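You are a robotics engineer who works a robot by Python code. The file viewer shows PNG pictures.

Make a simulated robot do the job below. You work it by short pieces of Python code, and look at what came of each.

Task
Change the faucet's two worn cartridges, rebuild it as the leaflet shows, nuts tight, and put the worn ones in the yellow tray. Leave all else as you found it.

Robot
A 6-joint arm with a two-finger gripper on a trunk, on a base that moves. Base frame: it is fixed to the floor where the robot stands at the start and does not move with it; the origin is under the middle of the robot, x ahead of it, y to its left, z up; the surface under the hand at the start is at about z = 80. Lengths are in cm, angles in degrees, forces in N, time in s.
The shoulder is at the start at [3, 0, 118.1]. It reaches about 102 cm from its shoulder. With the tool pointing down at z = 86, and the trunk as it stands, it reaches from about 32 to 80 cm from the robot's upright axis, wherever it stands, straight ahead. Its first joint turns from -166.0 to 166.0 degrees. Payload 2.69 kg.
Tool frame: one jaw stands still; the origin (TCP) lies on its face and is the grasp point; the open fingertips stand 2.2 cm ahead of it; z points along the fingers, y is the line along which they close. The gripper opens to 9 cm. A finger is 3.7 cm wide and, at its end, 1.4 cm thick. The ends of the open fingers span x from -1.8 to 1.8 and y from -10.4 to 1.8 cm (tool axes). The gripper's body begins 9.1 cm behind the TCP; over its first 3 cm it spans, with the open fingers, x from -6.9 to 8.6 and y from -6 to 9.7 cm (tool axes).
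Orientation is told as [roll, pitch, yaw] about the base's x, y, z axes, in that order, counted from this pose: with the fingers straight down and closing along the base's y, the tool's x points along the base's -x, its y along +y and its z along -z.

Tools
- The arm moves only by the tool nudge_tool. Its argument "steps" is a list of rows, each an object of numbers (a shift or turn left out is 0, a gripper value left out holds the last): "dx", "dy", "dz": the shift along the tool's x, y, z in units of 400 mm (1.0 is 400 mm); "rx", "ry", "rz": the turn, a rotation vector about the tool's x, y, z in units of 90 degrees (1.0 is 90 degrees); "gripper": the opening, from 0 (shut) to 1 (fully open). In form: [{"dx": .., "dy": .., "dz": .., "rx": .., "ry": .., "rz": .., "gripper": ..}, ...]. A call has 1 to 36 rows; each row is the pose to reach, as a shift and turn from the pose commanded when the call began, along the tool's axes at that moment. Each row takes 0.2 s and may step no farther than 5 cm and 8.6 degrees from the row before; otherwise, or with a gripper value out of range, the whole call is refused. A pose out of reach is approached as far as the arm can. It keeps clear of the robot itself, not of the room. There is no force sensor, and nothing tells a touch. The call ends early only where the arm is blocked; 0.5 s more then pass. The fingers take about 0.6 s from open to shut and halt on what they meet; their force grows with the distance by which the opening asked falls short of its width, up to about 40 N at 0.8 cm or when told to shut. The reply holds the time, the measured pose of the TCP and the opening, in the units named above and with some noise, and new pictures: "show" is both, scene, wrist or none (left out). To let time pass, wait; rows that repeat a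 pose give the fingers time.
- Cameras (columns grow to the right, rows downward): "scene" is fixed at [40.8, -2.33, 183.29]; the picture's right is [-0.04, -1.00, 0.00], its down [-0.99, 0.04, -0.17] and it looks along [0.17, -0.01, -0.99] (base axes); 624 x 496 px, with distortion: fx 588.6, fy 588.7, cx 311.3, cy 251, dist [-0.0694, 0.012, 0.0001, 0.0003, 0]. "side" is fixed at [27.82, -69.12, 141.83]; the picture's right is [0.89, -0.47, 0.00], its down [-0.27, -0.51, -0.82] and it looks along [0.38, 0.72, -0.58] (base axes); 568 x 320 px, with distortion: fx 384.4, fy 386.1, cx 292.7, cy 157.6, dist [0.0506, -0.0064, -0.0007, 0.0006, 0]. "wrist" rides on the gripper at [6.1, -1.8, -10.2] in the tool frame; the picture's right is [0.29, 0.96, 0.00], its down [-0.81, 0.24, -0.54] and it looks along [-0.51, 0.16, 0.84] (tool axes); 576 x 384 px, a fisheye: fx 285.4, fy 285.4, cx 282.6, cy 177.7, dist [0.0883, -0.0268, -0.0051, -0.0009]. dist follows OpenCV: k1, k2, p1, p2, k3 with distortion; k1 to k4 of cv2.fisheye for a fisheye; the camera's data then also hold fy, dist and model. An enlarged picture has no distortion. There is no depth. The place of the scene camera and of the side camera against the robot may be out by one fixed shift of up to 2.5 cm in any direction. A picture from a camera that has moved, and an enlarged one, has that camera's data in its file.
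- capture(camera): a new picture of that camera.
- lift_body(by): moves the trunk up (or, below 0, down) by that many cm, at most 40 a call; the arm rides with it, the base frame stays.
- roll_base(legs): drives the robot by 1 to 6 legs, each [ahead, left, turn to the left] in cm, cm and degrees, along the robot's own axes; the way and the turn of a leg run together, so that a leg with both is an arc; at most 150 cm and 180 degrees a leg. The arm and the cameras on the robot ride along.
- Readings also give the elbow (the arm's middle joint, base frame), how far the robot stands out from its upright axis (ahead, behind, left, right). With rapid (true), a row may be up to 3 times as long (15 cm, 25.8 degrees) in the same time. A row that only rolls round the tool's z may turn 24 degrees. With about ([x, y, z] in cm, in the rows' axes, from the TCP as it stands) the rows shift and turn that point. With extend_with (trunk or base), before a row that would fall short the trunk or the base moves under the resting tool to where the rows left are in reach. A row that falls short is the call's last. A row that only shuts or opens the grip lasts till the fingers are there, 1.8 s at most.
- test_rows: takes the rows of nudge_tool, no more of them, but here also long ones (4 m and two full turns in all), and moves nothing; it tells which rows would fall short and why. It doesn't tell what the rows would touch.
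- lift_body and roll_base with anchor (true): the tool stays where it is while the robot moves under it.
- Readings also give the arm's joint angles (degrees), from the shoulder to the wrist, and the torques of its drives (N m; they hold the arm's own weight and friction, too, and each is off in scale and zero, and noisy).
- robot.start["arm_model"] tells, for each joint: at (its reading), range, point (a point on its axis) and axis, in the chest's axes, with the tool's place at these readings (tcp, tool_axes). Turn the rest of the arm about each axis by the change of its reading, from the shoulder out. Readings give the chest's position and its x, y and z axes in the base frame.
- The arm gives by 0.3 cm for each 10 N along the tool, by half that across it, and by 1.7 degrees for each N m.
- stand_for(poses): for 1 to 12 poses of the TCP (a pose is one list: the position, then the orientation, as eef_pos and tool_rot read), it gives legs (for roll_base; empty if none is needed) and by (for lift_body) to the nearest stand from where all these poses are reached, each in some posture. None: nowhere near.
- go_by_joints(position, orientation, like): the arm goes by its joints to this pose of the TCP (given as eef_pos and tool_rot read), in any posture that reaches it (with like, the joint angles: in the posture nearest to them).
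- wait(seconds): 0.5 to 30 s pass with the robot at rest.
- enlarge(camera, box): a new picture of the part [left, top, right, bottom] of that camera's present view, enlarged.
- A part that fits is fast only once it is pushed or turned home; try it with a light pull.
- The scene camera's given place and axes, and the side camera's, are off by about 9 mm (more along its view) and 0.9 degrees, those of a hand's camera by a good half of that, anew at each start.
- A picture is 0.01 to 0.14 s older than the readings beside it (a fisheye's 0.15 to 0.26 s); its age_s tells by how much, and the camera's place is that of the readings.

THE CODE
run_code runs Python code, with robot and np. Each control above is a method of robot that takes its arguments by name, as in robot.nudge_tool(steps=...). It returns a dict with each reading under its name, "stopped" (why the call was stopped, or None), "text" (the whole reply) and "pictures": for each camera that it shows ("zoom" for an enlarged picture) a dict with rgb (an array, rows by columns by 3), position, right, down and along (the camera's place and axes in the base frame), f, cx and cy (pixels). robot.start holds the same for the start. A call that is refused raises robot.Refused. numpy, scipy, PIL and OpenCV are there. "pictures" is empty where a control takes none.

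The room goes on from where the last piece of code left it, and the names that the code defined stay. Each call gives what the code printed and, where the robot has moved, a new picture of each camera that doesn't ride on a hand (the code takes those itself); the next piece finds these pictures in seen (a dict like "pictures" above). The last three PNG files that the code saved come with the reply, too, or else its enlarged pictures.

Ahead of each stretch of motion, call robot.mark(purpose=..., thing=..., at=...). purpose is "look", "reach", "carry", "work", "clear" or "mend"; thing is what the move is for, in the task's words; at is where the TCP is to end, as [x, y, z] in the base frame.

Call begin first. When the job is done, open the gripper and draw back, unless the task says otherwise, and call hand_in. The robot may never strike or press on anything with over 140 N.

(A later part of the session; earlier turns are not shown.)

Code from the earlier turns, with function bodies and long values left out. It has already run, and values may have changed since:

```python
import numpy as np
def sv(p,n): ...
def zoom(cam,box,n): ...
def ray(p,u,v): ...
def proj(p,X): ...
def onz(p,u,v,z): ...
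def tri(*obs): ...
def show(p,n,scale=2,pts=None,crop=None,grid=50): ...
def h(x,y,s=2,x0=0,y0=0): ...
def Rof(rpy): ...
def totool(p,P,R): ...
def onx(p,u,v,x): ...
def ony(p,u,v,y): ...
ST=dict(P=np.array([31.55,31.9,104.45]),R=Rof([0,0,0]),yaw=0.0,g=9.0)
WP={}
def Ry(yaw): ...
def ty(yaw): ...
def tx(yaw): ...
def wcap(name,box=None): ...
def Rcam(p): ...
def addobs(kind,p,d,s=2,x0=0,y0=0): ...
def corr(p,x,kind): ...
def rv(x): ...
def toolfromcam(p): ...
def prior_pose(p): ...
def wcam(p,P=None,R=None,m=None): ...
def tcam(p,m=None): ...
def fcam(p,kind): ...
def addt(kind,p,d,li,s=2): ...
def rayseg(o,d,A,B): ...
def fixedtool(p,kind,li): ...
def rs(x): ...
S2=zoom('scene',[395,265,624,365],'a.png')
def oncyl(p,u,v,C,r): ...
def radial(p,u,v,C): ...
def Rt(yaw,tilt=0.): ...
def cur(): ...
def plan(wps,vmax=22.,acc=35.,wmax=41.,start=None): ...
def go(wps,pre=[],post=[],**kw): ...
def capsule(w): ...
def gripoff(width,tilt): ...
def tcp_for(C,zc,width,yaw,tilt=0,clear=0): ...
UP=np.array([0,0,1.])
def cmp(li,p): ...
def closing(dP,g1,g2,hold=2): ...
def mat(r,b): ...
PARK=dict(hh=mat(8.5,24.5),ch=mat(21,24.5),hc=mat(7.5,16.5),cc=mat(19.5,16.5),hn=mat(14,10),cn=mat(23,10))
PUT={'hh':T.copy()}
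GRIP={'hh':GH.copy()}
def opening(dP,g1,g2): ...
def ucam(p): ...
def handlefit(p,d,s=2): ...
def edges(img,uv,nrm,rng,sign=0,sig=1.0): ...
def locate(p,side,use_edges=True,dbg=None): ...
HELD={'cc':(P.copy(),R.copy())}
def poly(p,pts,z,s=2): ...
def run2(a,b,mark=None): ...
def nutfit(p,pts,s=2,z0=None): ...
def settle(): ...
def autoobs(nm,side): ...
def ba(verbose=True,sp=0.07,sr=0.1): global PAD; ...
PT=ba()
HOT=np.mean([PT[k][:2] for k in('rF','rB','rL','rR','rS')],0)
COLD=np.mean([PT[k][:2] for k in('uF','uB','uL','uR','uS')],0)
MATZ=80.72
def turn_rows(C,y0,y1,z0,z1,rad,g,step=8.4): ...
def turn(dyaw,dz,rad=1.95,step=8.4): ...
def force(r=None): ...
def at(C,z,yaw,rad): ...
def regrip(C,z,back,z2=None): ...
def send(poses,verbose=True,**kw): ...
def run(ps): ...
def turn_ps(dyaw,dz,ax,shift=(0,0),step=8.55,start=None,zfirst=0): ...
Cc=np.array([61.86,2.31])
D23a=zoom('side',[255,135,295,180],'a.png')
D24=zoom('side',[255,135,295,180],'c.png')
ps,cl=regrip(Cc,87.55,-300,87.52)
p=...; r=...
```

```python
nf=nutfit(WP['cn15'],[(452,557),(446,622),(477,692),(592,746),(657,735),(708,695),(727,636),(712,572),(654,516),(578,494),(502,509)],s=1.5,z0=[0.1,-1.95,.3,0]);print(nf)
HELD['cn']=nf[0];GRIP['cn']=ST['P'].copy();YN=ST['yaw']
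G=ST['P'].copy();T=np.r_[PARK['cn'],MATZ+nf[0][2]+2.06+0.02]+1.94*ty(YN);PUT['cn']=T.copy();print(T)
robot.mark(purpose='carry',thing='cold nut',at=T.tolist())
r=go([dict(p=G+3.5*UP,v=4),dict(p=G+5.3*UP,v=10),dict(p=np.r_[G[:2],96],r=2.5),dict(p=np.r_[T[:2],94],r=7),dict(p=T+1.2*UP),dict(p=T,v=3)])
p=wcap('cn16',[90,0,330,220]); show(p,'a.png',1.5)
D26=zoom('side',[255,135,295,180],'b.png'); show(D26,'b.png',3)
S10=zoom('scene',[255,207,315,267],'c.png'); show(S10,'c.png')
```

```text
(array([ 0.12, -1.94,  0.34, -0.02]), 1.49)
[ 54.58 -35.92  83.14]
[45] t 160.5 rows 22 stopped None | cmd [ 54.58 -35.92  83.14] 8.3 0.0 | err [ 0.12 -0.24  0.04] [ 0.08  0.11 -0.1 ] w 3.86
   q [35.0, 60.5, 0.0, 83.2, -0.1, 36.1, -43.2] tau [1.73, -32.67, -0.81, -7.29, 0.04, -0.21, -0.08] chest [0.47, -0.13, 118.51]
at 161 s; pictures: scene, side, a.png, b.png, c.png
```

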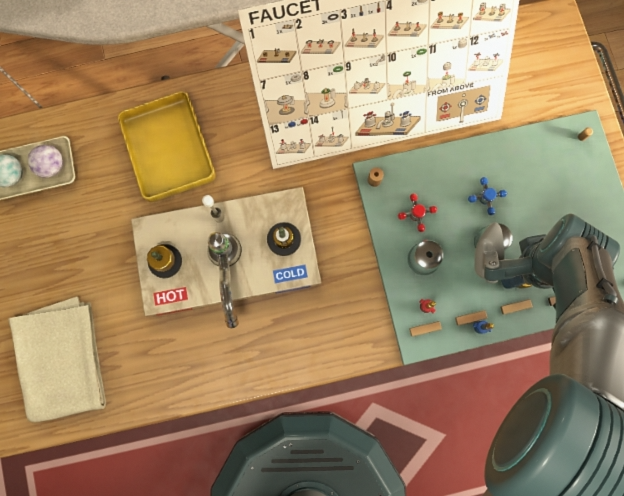

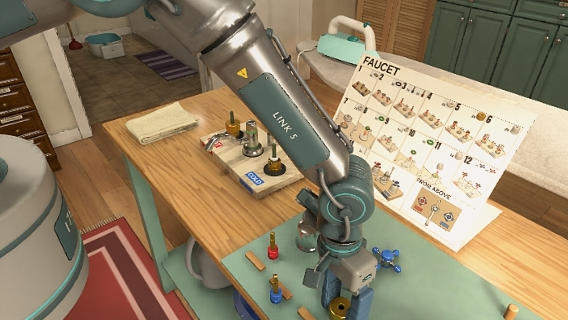

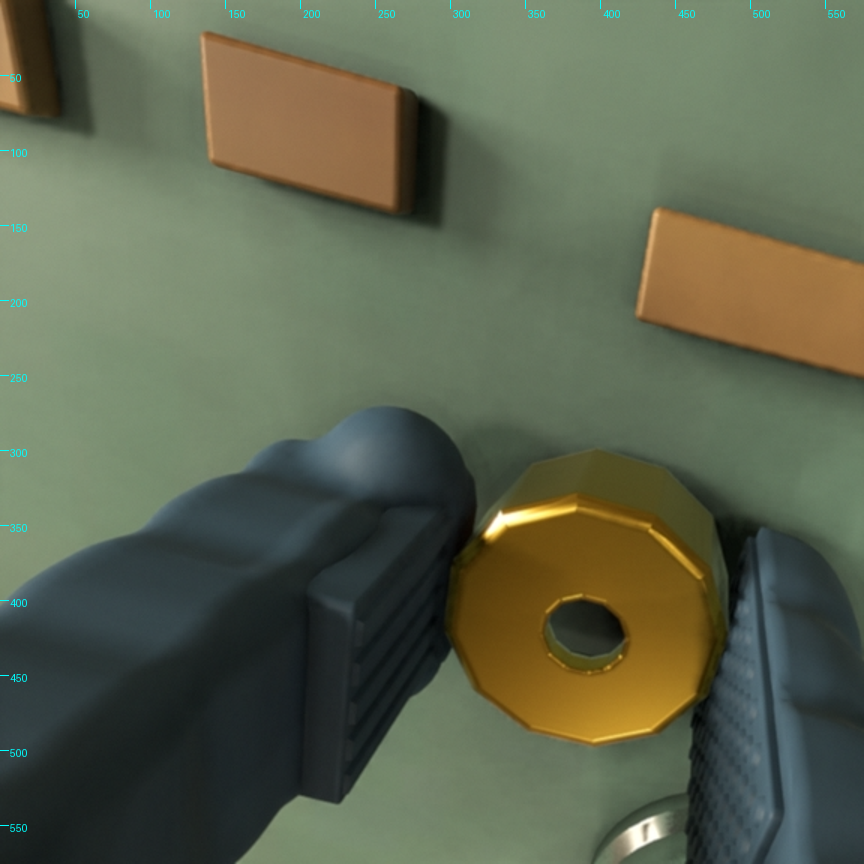

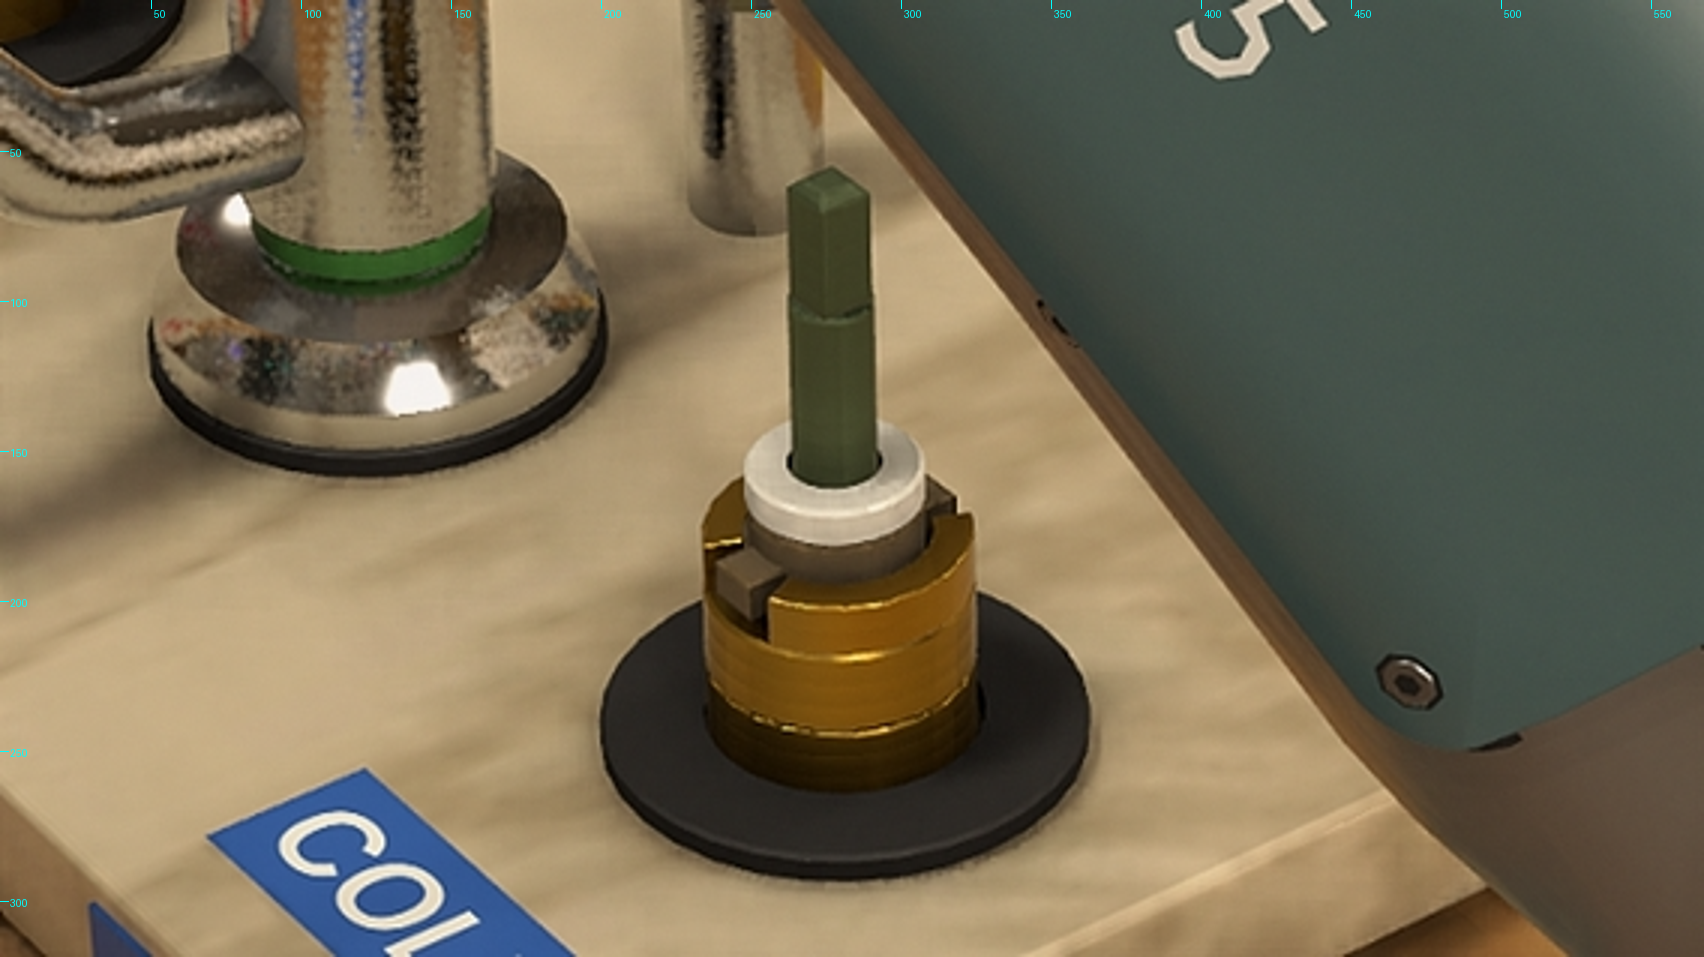

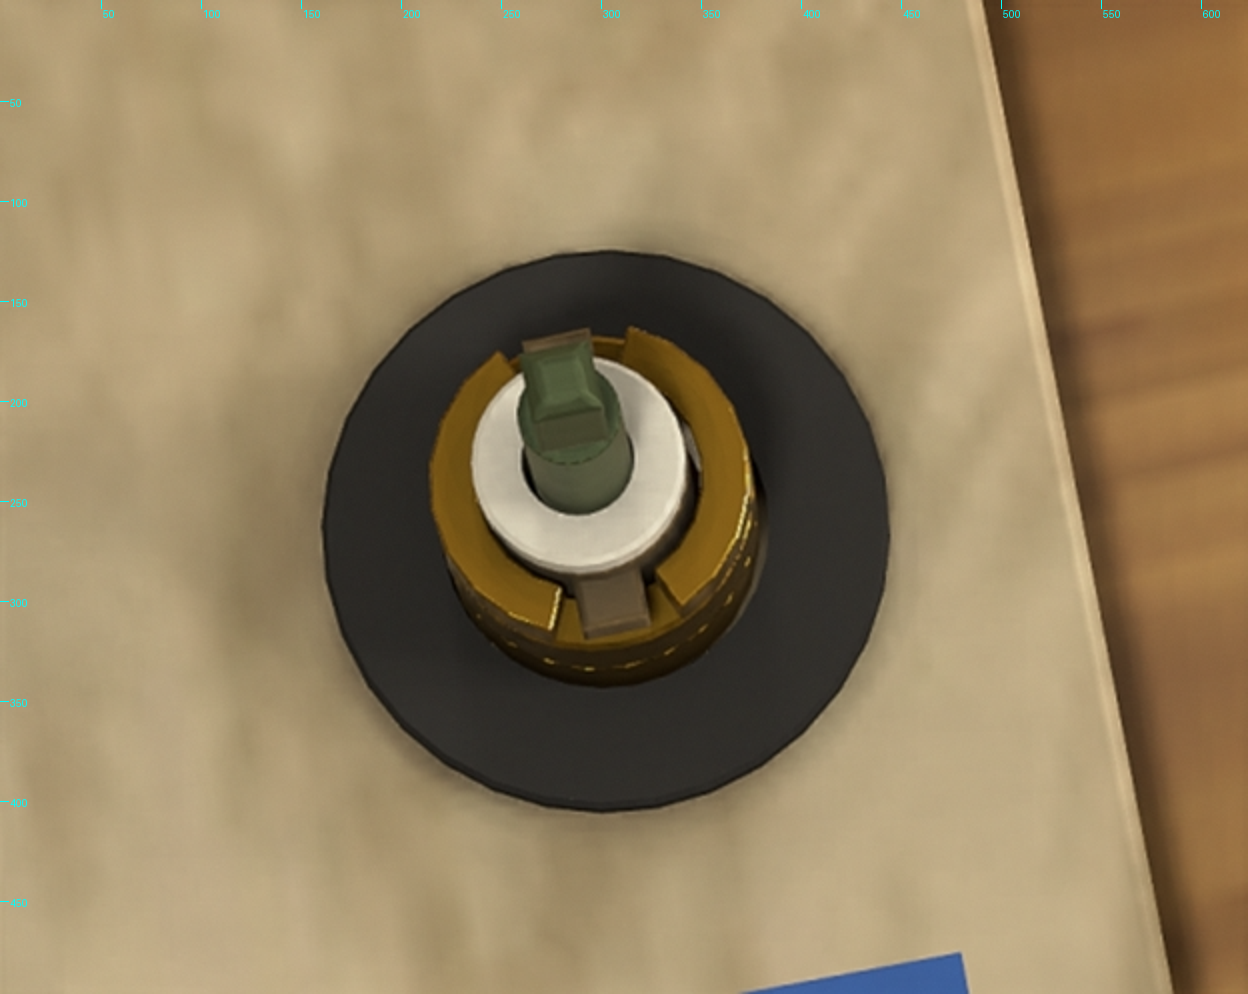

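```python
d26=fcam(D26,'side')
for n,uv in dict(wL=(744,470),wR=(925,465),vL=(703,530),vR=(975,525),top=(828,186),bL=(748,535),bR=(926,530)).items(): print(n,np.round(radial(d26,*h(*uv,3),COLD),2))
for n,uv,r_ in(('washer top',(835,514),1.02),('washer bottom',(835,546),1.05),('hole',(835,488),0.5),('rim outer',(845,608),1.58),('slot bottom',(845,658),1.58),('rim inner',(840,583),1.15),('gasket',(845,792),1.58)): print(n,round(oncyl(d26,*h(*uv,3),COLD,r_)[2],2))
s10=fcam(S10,'scene')
for n,pts,z in(('washer',[(472,462),(686,462),(580,355),(580,571)],86.2),('valve',[(430,478),(750,485),(500,352),(632,327),(552,632),(683,610)],85.25),('slot inner',[(563,588),(657,570)],85.25),('lug',[(583,627),(648,617),(522,343),(590,329)],85.35)):
    X=np.array([onz(s10,*h(*q),z)[:2]-COLD for q in pts]);print(n,[ (round(float(np.linalg.norm(x)),2),round(float(np.degrees(np.arctan2(x[1],x[0]))),1)) for x in X])
print(tri((d26,*h(752,590,3)),(s10,*h(648,617))),tri((d26,*h(716,566,3)),(s10,*h(583,627))))
Dn=zoom('side',[255,225,295,310],'a.png');show(Dn,'a.png',3)
```

```text
wL [ 1.07 86.19]
wR [ 1.02 86.21]
vL [ 1.56 85.37]
vR [ 1.59 85.35]
top [ 0.02 90.06]
bL [ 1.04 85.27]
bR [ 1.02 85.28]
washer top 86.25
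washer bottom 85.82
hole 86.25
rim outer 85.32
slot bottom 84.61
rim inner 85.37
gasket 82.68
washer [(1.13, 89.2), (0.97, -92.1), (1.07, 2.8), (1.1, 175.7)]
valve [(1.6, 87.8), (1.57, -93.1), (1.6, 34.0), (1.6, -15.3), (1.58, 164.7), (1.6, -146.5)]
slot inner [(1.12, 164.4), (1.12, -145.6)]
lug [(1.5, 176.0), (1.51, -159.1), (1.54, 25.7), (1.51, -0.4)]
(array([60.48,  1.77, 85.24]), [0.02, 0.02]) (array([60.37,  2.43, 85.21]), [0.02, 0.02])
at 161 s; pictures: a.png
```

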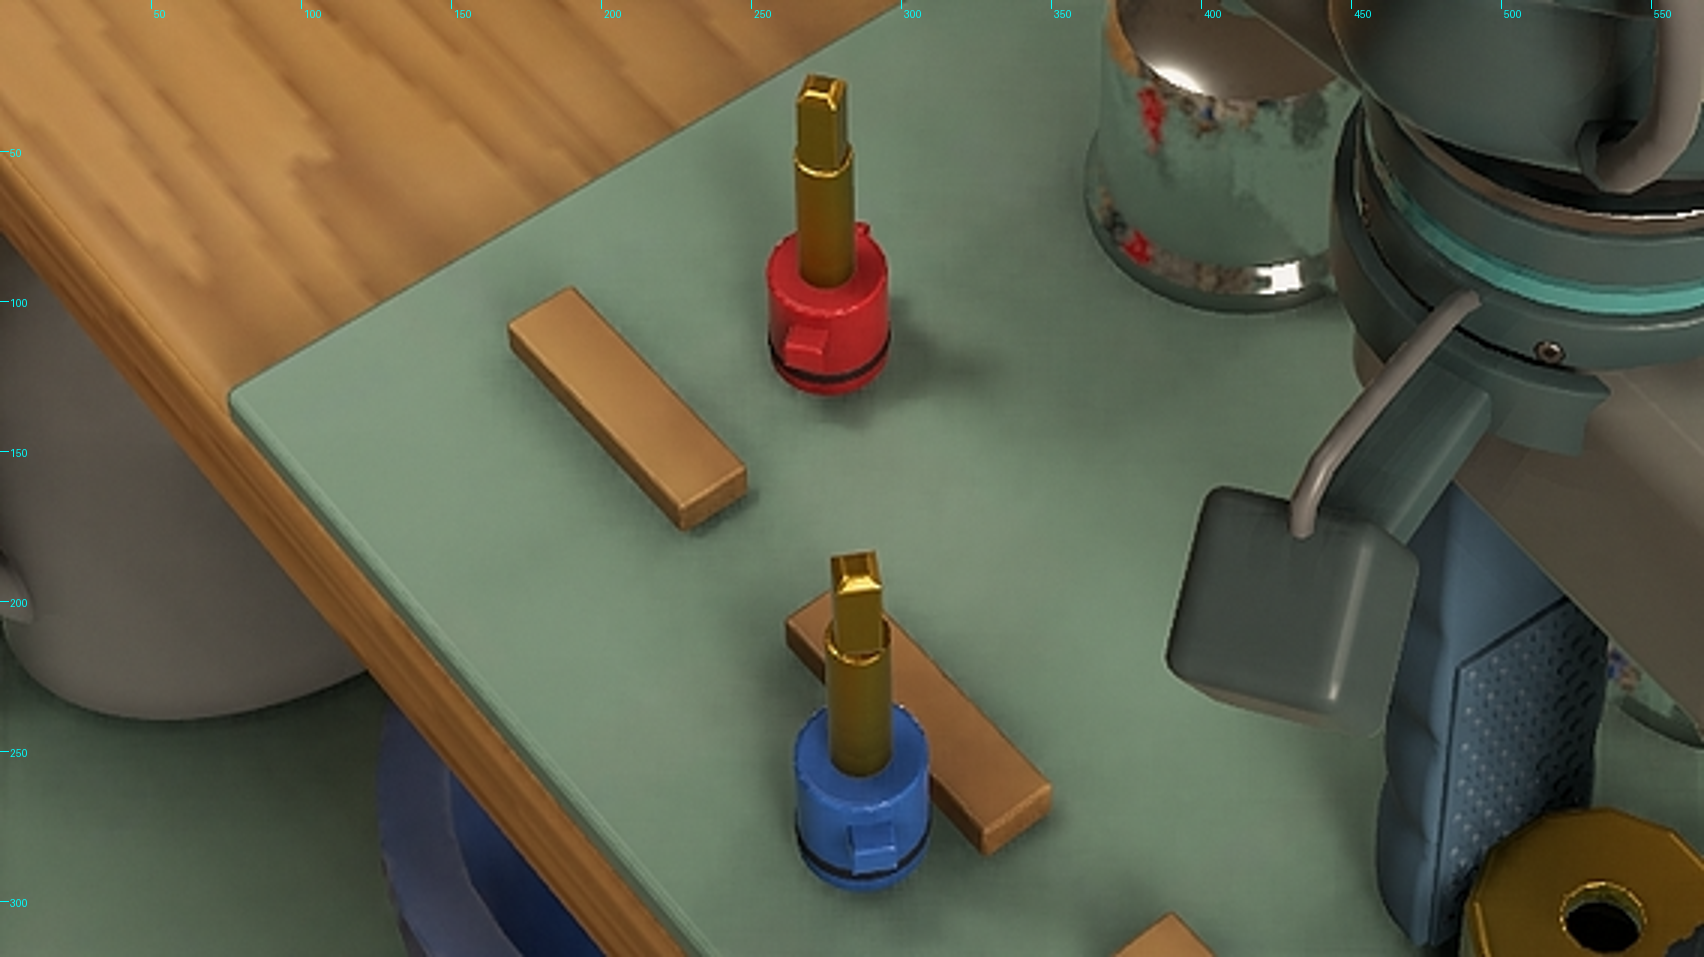

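```python
dn=fcam(Dn,'side');s2=fcam(S2,'scene')
for k,uv1,uv2 in(('l2FR',(986,827),(986,855)),('l1FR',(683,506),(683,531)),('l2BR',(1051,787),(1051,813))):
    print(k,PT[k],np.round(radial(dn,*h(*uv1,3),PT[k][:2]),2),np.round(radial(dn,*h(*uv2,3),PT[k][:2]),2))
for k,c in(('nRed',dict(top=(822,88),bot=(830,395),btop=(828,313),sq=(824,174))),('nBlue',dict(top=(855,568),bot=(864,892),btop=(863,811),sq=(858,661)))):
    print(k,PT[k],[(n,round(oncyl(dn,*h(*c[n],3),PT[k][:2],r_)[2],2)) for n,r_ in(('bot',1.0),('btop',1.0),('sq',.5))])
SB=[]
for pts in([(830,402),(903,385),(914,426),(840,443)],[(967,370),(1040,353),(1051,393),(977,411)]):
    X=np.array([onz(s2,*h(*q),81.33) for q in pts]);SB.append(X.mean(0));print(X.mean(0),np.linalg.norm(X[1]-X[0]),np.linalg.norm(X[2]-X[1]))
q=wcam(WP['cn16'])
for z in(81.2,81.35,81.5):
    X=np.array([onz(q,*h(*a,1.5),z) for a in[(202,32),(399,85),(397,211),(209,164)]]);print(z,X.mean(0),np.linalg.norm(X[1]-X[0]),np.linalg.norm(X[2]-X[1]),radial(q,*h(413,214,1.5),X[2,:2]))
```

```text
l2FR [ 47.89 -31.45  81.43] [ 0.02 81.43] [ 0.02 80.72]
l1FR [ 46.24 -23.61  81.43] [ 0.02 81.36] [ 0.01 80.72]
l2BR [ 49.14 -31.24  81.34] [ 0.03 81.36] [ 0.02 80.7 ]
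nRed [ 50.06 -21.29  87.22] [('bot', np.float64(80.78)), ('btop', np.float64(82.85)), ('sq', np.float64(85.69))]
nBlue [ 46.29 -30.25  87.29] [('bot', np.float64(80.76)), ('btop', np.float64(82.78)), ('sq', np.float64(85.71))]
[ 50.54 -43.58  81.33] 2.405207019350437 1.3206322065269482
[ 51.45 -48.    81.33] 2.4131600687951775 1.2925969897129053
81.2 [ 50.72 -43.54  81.2 ] 2.2248720668020625 1.3141106093820778 (np.float64(0.050150101287686336), np.float64(80.60819558482237))
81.35 [ 50.7  -43.48  81.35] 2.196879182235402 1.2975767388979476 (np.float64(0.049519122986828194), np.float64(80.76564154673957))
81.5 [ 50.68 -43.42  81.5 ] 2.168886297668741 1.2810428684138173 (np.float64(0.04888814468596646), np.float64(80.9230875086568))
at 161 s; pictures: none, as the robot has not moved
```

```python
T=PUT['cn'];NY=-125.7
G=at(HOT,86.87,NY,2.42)
robot.mark(purpose='clear',thing='cold nut',at=(T+6*UP).tolist())
ps0=opening(0.4*ty(YN),4.3,5.0)
ps=plan([dict(p=T+0.4*ty(YN)+3.5*UP,v=12),dict(p=np.r_[T[:2]+[0,2],95],yaw=YN-10,r=5),dict(p=np.r_[G[:2]+[-2,-5],97.5],yaw=NY+20,r=4),dict(p=np.r_[G[:2],95],yaw=NY+4,r=2),dict(p=G+4*UP,yaw=NY,r=1),dict(p=G+2*UP),dict(p=G,v=5)],start=ps0[-1],wmax=42)
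ps+=[ps[-1]]*3
r=run2(ps0,ps,dict(purpose='reach',thing='hot nut',at=G.tolist()))
p=wcap('hn1',[90,0,330,220]); show(p,'a.png',2);P,R=locate(p,'hot')
```

```text
[46] t 167.3 rows 31 stopped None | cmd [60.52 20.94 86.87] -125.7 0.0 | err [ 0.01 -0.12 -0.16] [-0.06 -0.08  0.3 ] w 4.98
   q [-20.0, 54.9, 0.0, 88.9, -0.1, 35.9, 145.6] tau [1.0, -31.9, -1.18, -7.26, 0.03, -0.07, -0.01] chest [0.4, 0.22, 118.68]
locate[46] n=40 med=0.14 true-cmd [ 0.04 -0.04 -0.1 ] [ 0.   -0.1   0.24] axis in tool [ 0.01 -2.47] z 86.77
at 167 s; pictures: scene, side, a.png
```

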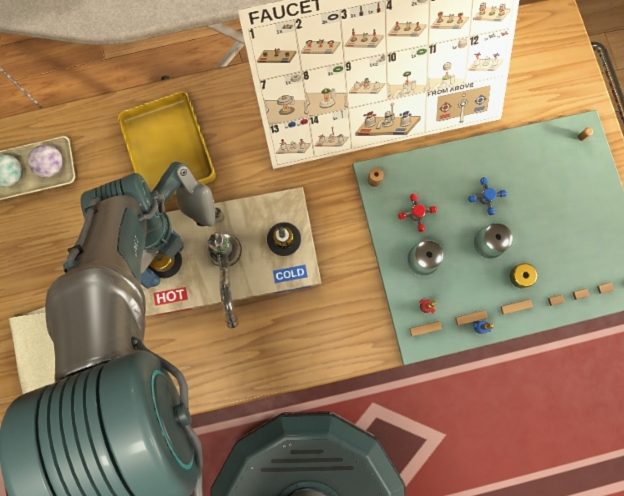

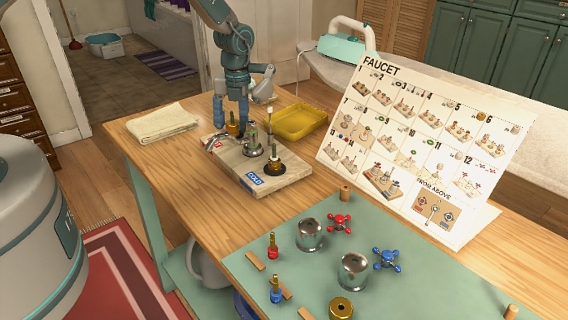

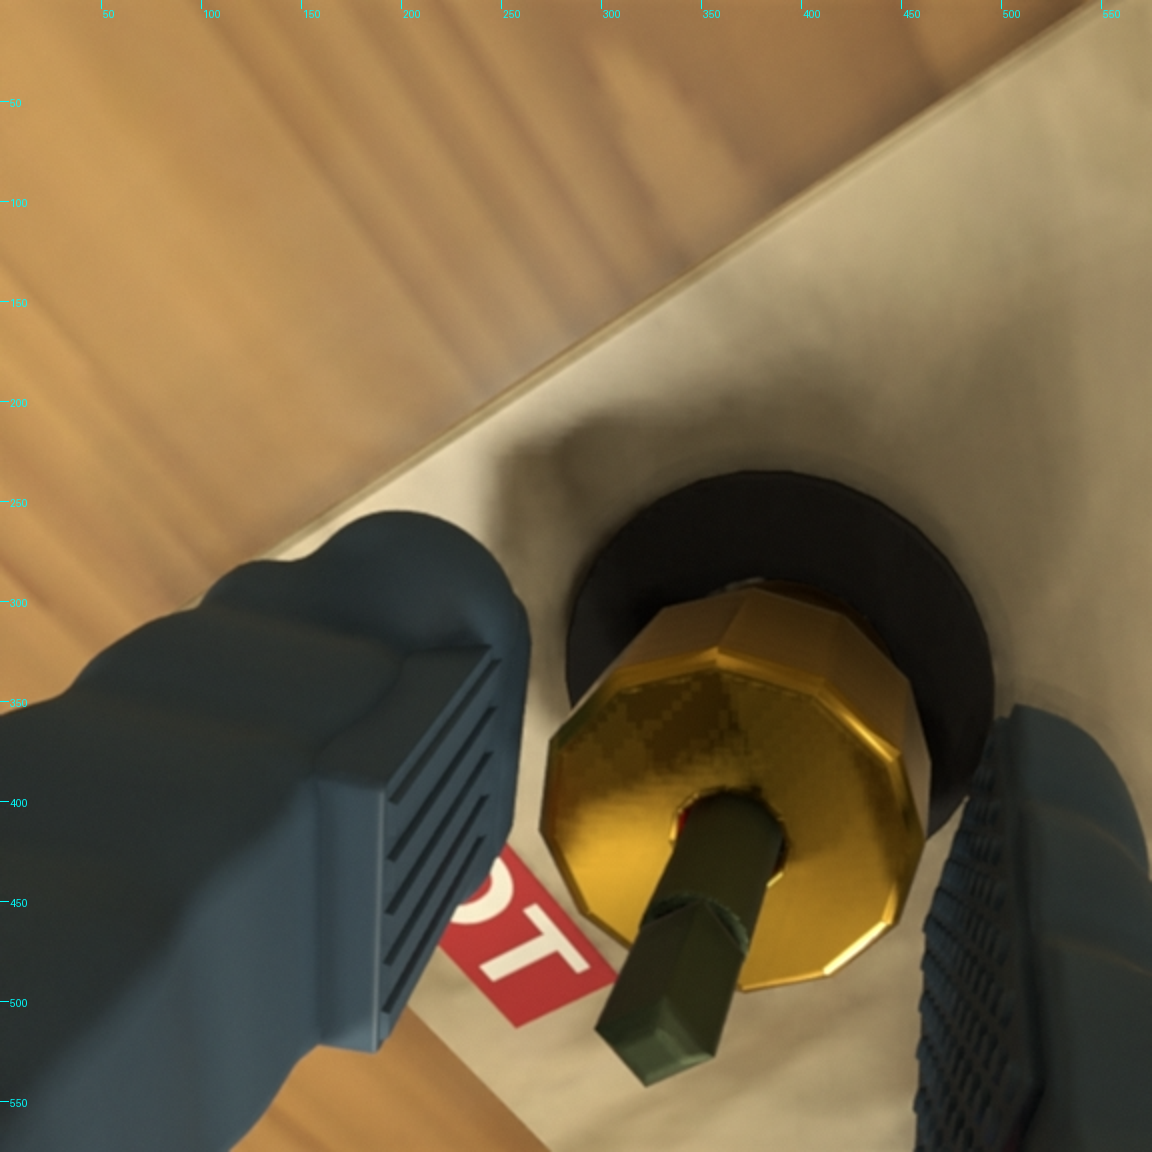

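```python
nf=nutfit(WP['hn1'],[(549,740),(539,831),(581,915),(742,994),(830,976),(897,924),(923,851),(827,678),(719,647),(614,670)],z0=[0.05,-2.45,.3,0]);print(nf)
Ch=(ST['P']+Ry(NY)@np.r_[nf[0][:2],0])[:2];Ch=(Ch+HOT-(P-ST['P'])[:2])/2;print(Ch)
def closeon(C,z,yw): return [(at(C,z,yw,2.18),yw,0,4.2),(at(C,z,yw,1.94),yw,0,4.2)]+[(at(C,z,yw,1.94),yw,0,2.8)]*3
robot.mark(purpose='work',thing='hot nut',at=at(Ch,87.0,NY+300,1.94).tolist())
zN=86.87
r=run(closeon(Ch,zN,NY))
if 3.8<r['width']<3.95:
    r=run(turn_ps(300,0.125,(0,-1.94)))
    p=wcap('hn2',[90,0,330,220]); show(p,'b.png',1.5)
    D27=zoom('side',[215,105,255,150],'c.png'); show(D27,'c.png',3)
```

```text
(array([ 0.13, -2.45,  0.14,  0.53]), 0.98)
[58.56 22.43]
[47] t 169.0 rows 5 stopped None | cmd [60.14 21.3  86.87] -125.7 0 | err [ 0.   -0.01 -0.03] [-0.2 -0.1  0.2] w 3.87
   q [-20.5, 54.6, 0.0, 89.6, -0.4, 35.5, 146.3] tau [0.0, -31.66, -0.99, -6.08, 0.54, 0.73, 0.0] chest [0.45, 0.21, 118.68]
[48] t 176.6 rows 36 stopped None | cmd [58.37 20.5  87.  ] 174.3 0.0 | err [ 0.02 -0.04 -0.04] [0.12 0.19 0.2 ] w 3.87
   q [-20.3, 52.9, 0.0, 93.6, 0.0, 33.5, -154.2] tau [-0.41, -32.61, -1.07, -9.06, -0.16, -0.43, 0.46] chest [0.43, 0.1, 118.58]
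at 177 s; pictures: scene, side, b.png, c.png
```

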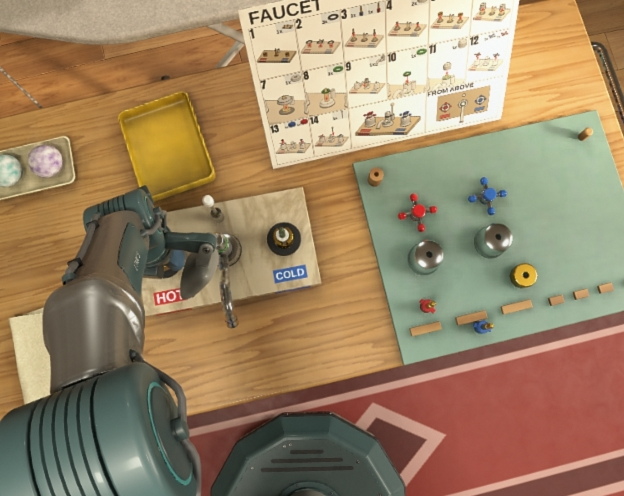

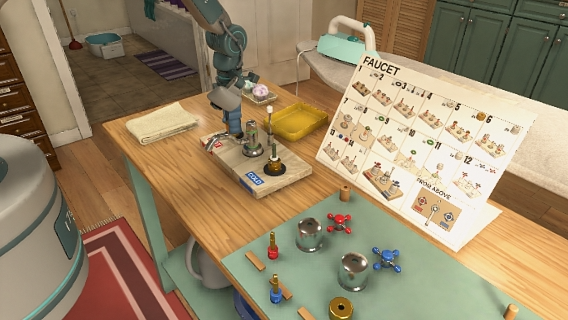

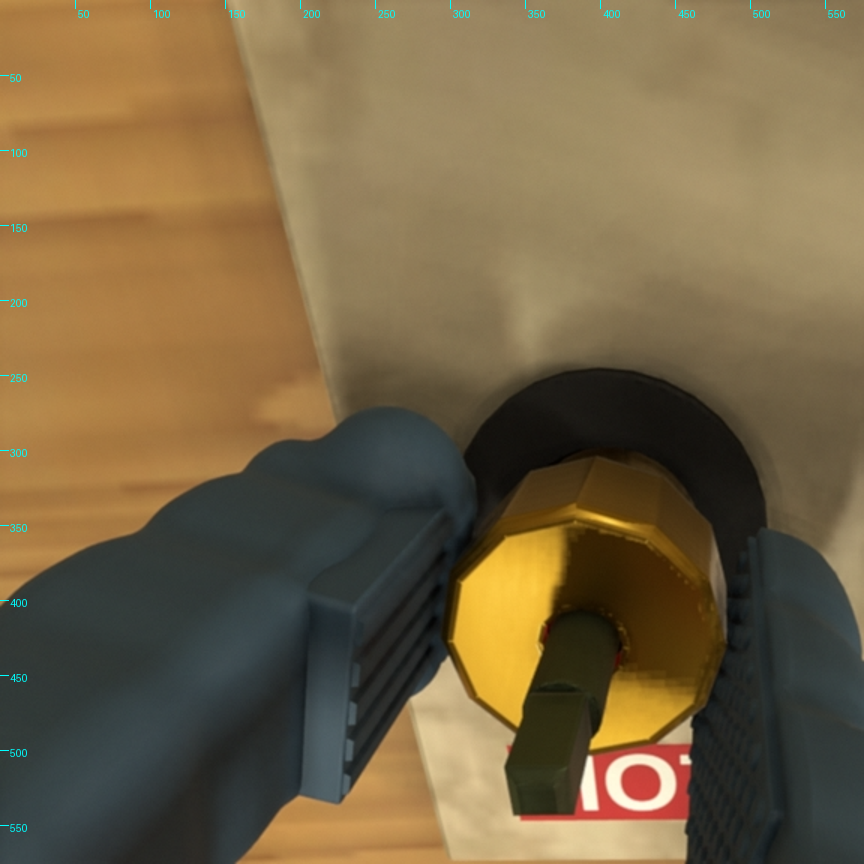

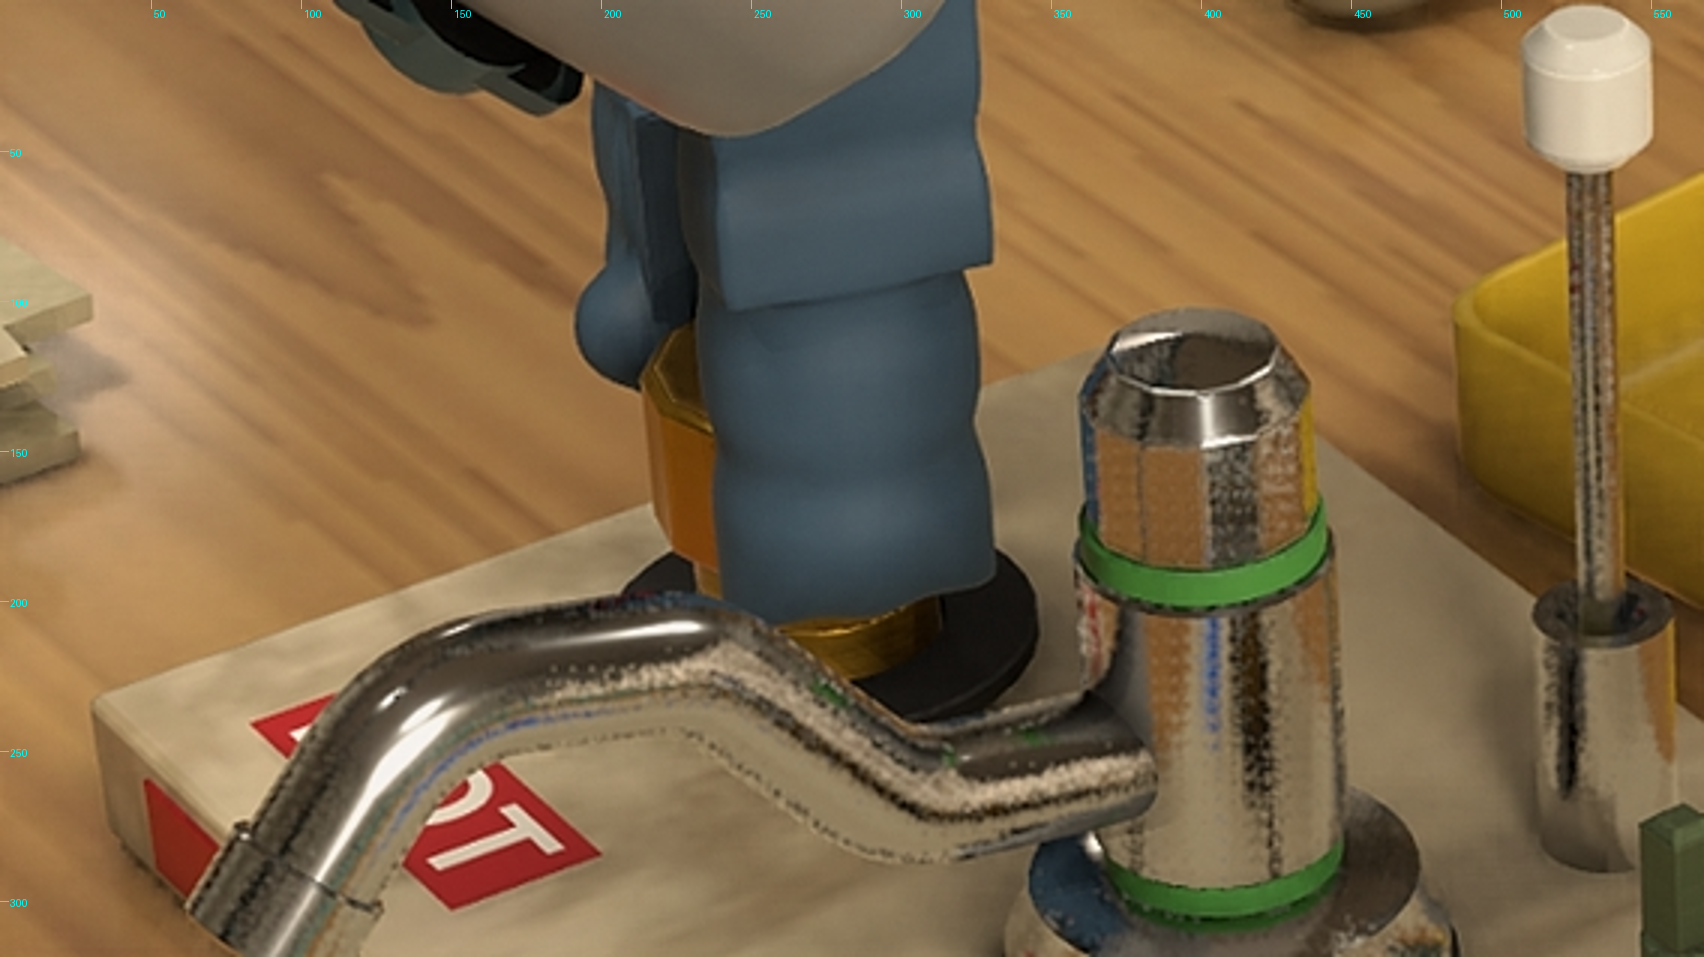

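```python
Ch=np.array([58.55,22.41])
robot.mark(purpose='work',thing='hot nut',at=at(Ch,87.9,174.3,1.94).tolist())
for k in range(1,5):
    z=86.87+0.125*k+(0.06 if k==4 else 0)
    ps,cl=regrip(Ch,ST['P'][2],-300,z)
    r=run(ps[:4]); r=run(ps[4:])
    if r['stopped']: break
    r=run(cl)
    if r['stopped'] or not 3.8<r['width']<3.97: print('odd grip');break
    r=run(turn_ps(300,0.125,(0,-1.94),zfirst=0.33 if k==4 else 0))
    if r['stopped']: break
p=wcap('hn3',[90,0,330,220]); show(p,'b.png',1.5)
D28=zoom('side',[215,105,255,150],'c.png'); show(D28,'c.png',3)
```

```text
[49] t 178.1 rows 4 stopped None | cmd [58.31 20.   87.  ] 174.3 0 | err [ 0.02  0.03 -0.05] [-0.12 -0.19 -0.  ] w 5.0
   q [-20.0, 52.5, 0.0, 94.3, -0.4, 32.9, -154.0] tau [0.64, -31.08, -0.97, -6.69, 0.06, -0.05, 0.05] chest [0.46, 0.15, 118.58]
[50] t 185.6 rows 36 stopped None | cmd [60.52 21.   87.  ] -125.7 0.0 | err [ 0.   -0.01  0.02] [-0.14 -0.02 -0.1 ] w 5.0
   q [-20.1, 54.7, 0.0, 88.8, -0.2, 36.4, 146.0] tau [0.71, -32.34, -0.95, -7.26, -0.01, 0.03, -0.05] chest [0.34, 0.14, 118.61]
[51] t 187.0 rows 5 stopped None | cmd [60.13 21.28 87.  ] -125.7 0 | err [ 0.04  0.03 -0.16] [-0.36  0.01  0.1 ] w 3.9
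   q [-20.6, 54.7, 0.0, 89.0, -0.4, 36.4, 146.6] tau [-0.9, -32.06, -1.15, -7.72, 0.31, 0.0, 0.36] chest [0.34, 0.1, 118.61]
[52] t 194.6 rows 36 stopped None | cmd [58.36 20.48 87.12] 174.3 0.0 | err [ 0.16 -0.03 -0.02] [0.11 0.09 0.1 ] w 3.9
   q [-20.2, 52.6, 0.0, 93.7, 0.2, 33.5, -154.2] tau [-1.0, -29.39, -0.69, -6.14, 0.52, 0.13, -0.16] chest [0.47, 0.18, 118.46]
[53] t 196.1 rows 4 stopped None | cmd [58.31 20.   87.12] 174.3 0 | err [ 0.03  0.02 -0.26] [-0.09  0.11  0.1 ] w 5.0
   q [-19.9, 52.6, 0.0, 94.0, -0.1, 33.4, -154.3] tau [0.5, -32.04, -0.97, -6.69, 0.14, -0.14, 0.04] chest [0.45, 0.23, 118.46]
[54] t 203.7 rows 36 stopped None | cmd [60.52 21.   87.12] -125.7 0.0 | err [ 0.04  0.   -0.14] [ 0.1 -0.2 -0. ] w 5.0
   q [-20.1, 54.7, 0.0, 88.9, -0.1, 35.9, 145.9] tau [0.8, -31.97, -1.3, -7.49, -0.1, -0.12, -0.07] chest [0.45, 0.23, 118.46]
[55] t 205.3 rows 5 stopped None | cmd [60.13 21.28 87.12] -125.7 0 | err [ 0.05 -0.09 -0.17] [ 0.02 -0.14 -0.  ] w 3.86
   q [-20.5, 54.4, 0.0, 89.6, -0.3, 35.6, 146.4] tau [0.05, -31.87, -0.91, -5.86, 0.3, 0.49, 0.07] chest [0.49, 0.19, 118.74]
[56] t 212.9 rows 36 stopped None | cmd [58.36 20.48 87.25] 174.3 0.0 | err [ 0.17  0.   -0.05] [-0.19  0.12 -0.1 ] w 3.86
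   q [-20.3, 52.6, 0.0, 93.6, -0.3, 33.6, -153.7] tau [-1.58, -31.7, -1.12, -7.56, 0.97, 0.18, -0.09] chest [0.48, 0.14, 118.74]
[57] t 214.1 rows 4 stopped None | cmd [58.31 20.   87.25] 174.3 0 | err [ 0.19  0.11 -0.12] [-0.19  0.12 -0.1 ] w 4.98
   q [-20.0, 52.6, 0.0, 93.8, -0.3, 33.6, -153.9] tau [1.0, -30.63, -0.91, -6.67, 0.16, -0.17, -0.01] chest [0.41, 0.06, 118.58]
[58] t 221.9 rows 36 stopped None | cmd [60.52 21.   87.25] -125.7 0.0 | err [ 0.05  0.01 -0.15] [-0.16  0.12  0.1 ] w 4.98
   q [-20.1, 54.6, 0.0, 88.7, -0.1, 36.6, 145.9] tau [0.9, -31.81, -1.21, -7.3, -0.01, -0.01, -0.08] chest [0.42, 0.07, 118.58]
[59] t 223.4 rows 5 stopped None | cmd [60.13 21.28 87.25] -125.7 0 | err [ 0.05 -0.01 -0.19] [-0.24  0.17  0.1 ] w 3.86
   q [-20.5, 54.4, 0.0, 89.2, -0.4, 36.5, 146.4] tau [-0.48, -32.29, -0.76, -7.38, 0.55, -0.11, 0.02] chest [0.43, 0.03, 118.58]
[60] t 231.1 rows 36 stopped None | cmd [58.36 20.48 87.37] 174.3 0.0 | err [ 0.07 -0.05 -0.15] [0.01 0.1  0.1 ] w 3.86
   q [-20.2, 52.4, 0.0, 93.7, 0.1, 33.9, -154.3] tau [-1.09, -31.45, -1.18, -7.26, 0.41, -0.15, 0.0] chest [0.42, 0.03, 118.58]
[61] t 232.7 rows 4 stopped None | cmd [58.31 20.   87.37] 174.3 0 | err [0.06 0.08 0.  ] [-0.11 -0.09  0.3 ] w 5.0
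   q [-20.0, 52.1, 0.0, 94.4, -0.3, 33.2, -154.3] tau [0.69, -31.54, -0.85, -6.6, 0.12, -0.18, -0.02] chest [0.41, 0.06, 118.58]
[62] t 240.3 rows 36 stopped None | cmd [60.52 21.   87.43] -125.7 0.0 | err [ 0.03  0.   -0.18] [-0.1  0.2 -0.3] w 5.0
   q [-20.2, 54.4, 0.0, 88.7, -0.2, 36.8, 146.3] tau [0.67, -32.4, -1.0, -7.36, -0.09, -0.03, -0.07] chest [0.42, 0.07, 118.58]
[63] t 242.0 rows 5 stopped None | cmd [60.13 21.28 87.43] -125.7 0 | err [ 0.06 -0.04 -0.07] [-0.3   0.09  0.2 ] w 3.88
   q [-20.5, 54.1, 0.0, 89.4, -0.5, 36.4, 146.4] tau [-0.39, -31.32, -1.21, -5.65, 0.39, 0.6, 0.01] chest [0.48, 0.11, 118.57]
[64] t 249.8 rows 36 stopped None | cmd [58.36 20.48 87.89] 174.3 0.0 | err [ 0.07  0.02 -0.18] [-0.3   0.03  0.1 ] w 3.88
   q [-20.4, 51.9, 0.0, 93.8, -0.6, 34.2, -153.6] tau [1.39, -31.72, -1.09, -7.28, 0.09, 0.02, 0.08] chest [0.41, 0.07, 118.59]
at 250 s; pictures: scene, side, b.png, c.png
```

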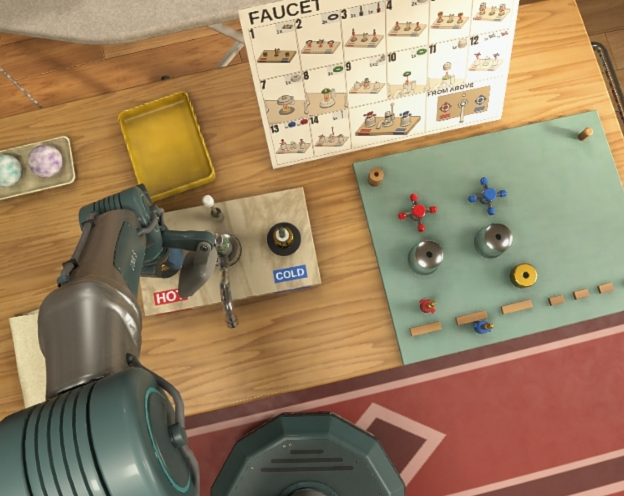

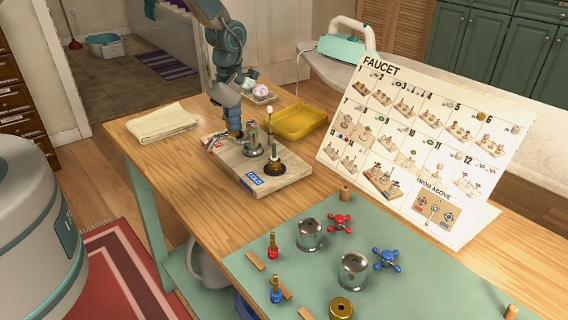

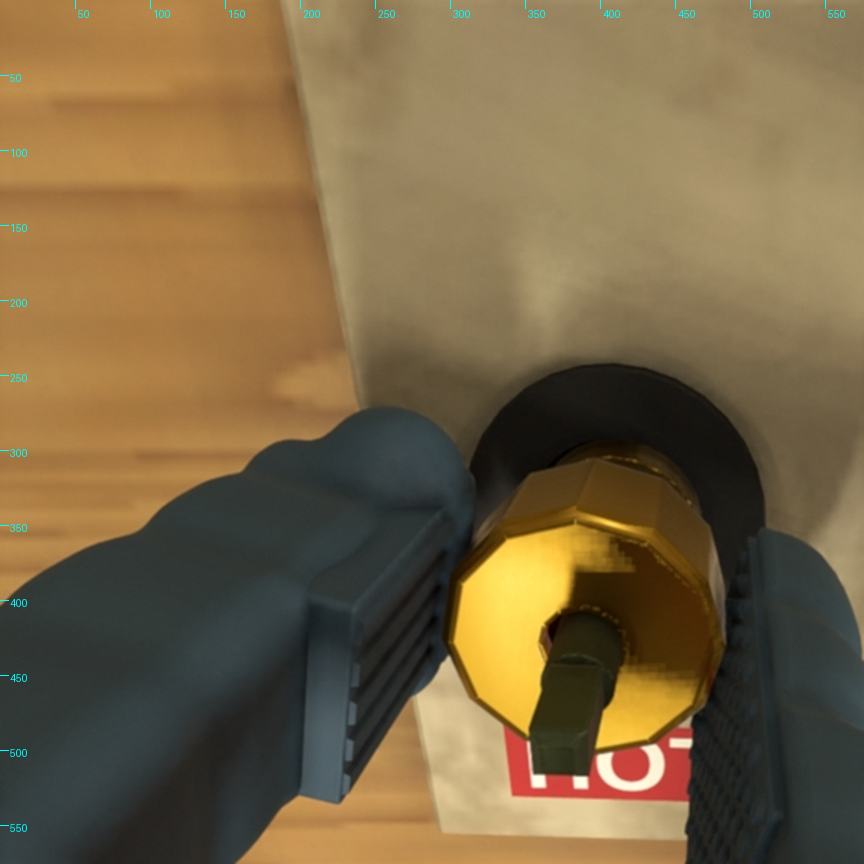

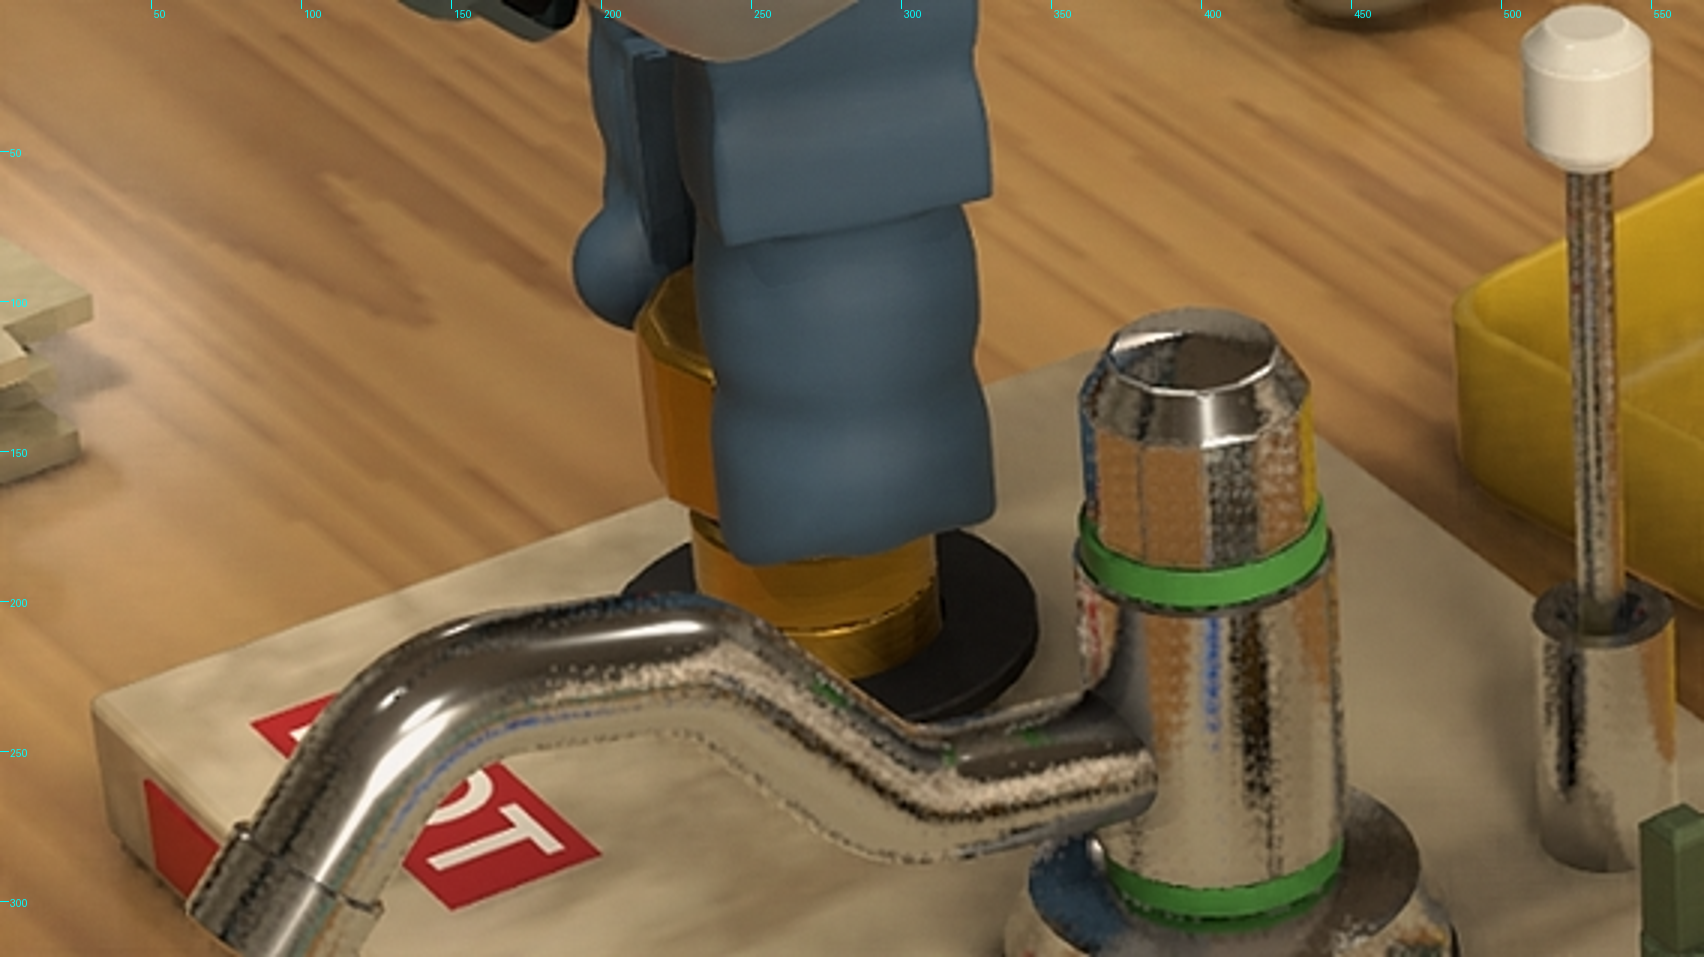

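```python
nf=nutfit(WP['hn3'],[(451,568),(444,635),(475,702),(592,752),(657,742),(706,705),(725,645),(711,582),(652,528),(576,505),(501,521)],s=1.5,z0=[0.0,-1.95,.2,0]);print(nf)
HELD['hn']=nf[0];GRIP['hn']=ST['P'].copy();PARK['hn']=np.array([53.3,-28.8]);YH=95.
G=ST['P'].copy();T=np.r_[PARK['hn'],MATZ+max(nf[0][2],0.2)+2.06+0.02]+1.94*ty(YH);PUT['hn']=T.copy();print(T)
robot.mark(purpose='carry',thing='hot nut',at=T.tolist())
r=go([dict(p=G+3.5*UP,v=4),dict(p=G+5.3*UP,v=10),dict(p=np.r_[G[:2],97],r=2.5),dict(p=np.r_[T[:2],95],yaw=YH,r=5),dict(p=T+1.2*UP),dict(p=T,v=3)])
p=wcap('hn4'); sv(p,'a.png')
D29=zoom('side',[215,105,255,150],'b.png'); show(D29,'b.png',3)
S11=zoom('scene',[130,228,190,288],'c.png'); show(S11,'c.png')
```

```text
(array([-0.02, -1.92,  0.31, -0.29]), 1.33)
[ 51.37 -28.97  83.11]
[65] t 255.0 rows 24 stopped None | cmd [ 51.37 -28.97  83.11] 95.0 0.0 | err [ 0.11 -0.19  0.04] [-0.01  0.1  -0.  ] w 3.88
   q [31.1, 55.1, 0.0, 97.5, 0.1, 27.4, -126.2] tau [0.65, -28.66, -0.98, -5.82, -0.06, -0.2, 0.04] chest [0.36, -0.2, 118.67]
at 255 s; pictures: scene, side, a.png, b.png, c.png
```

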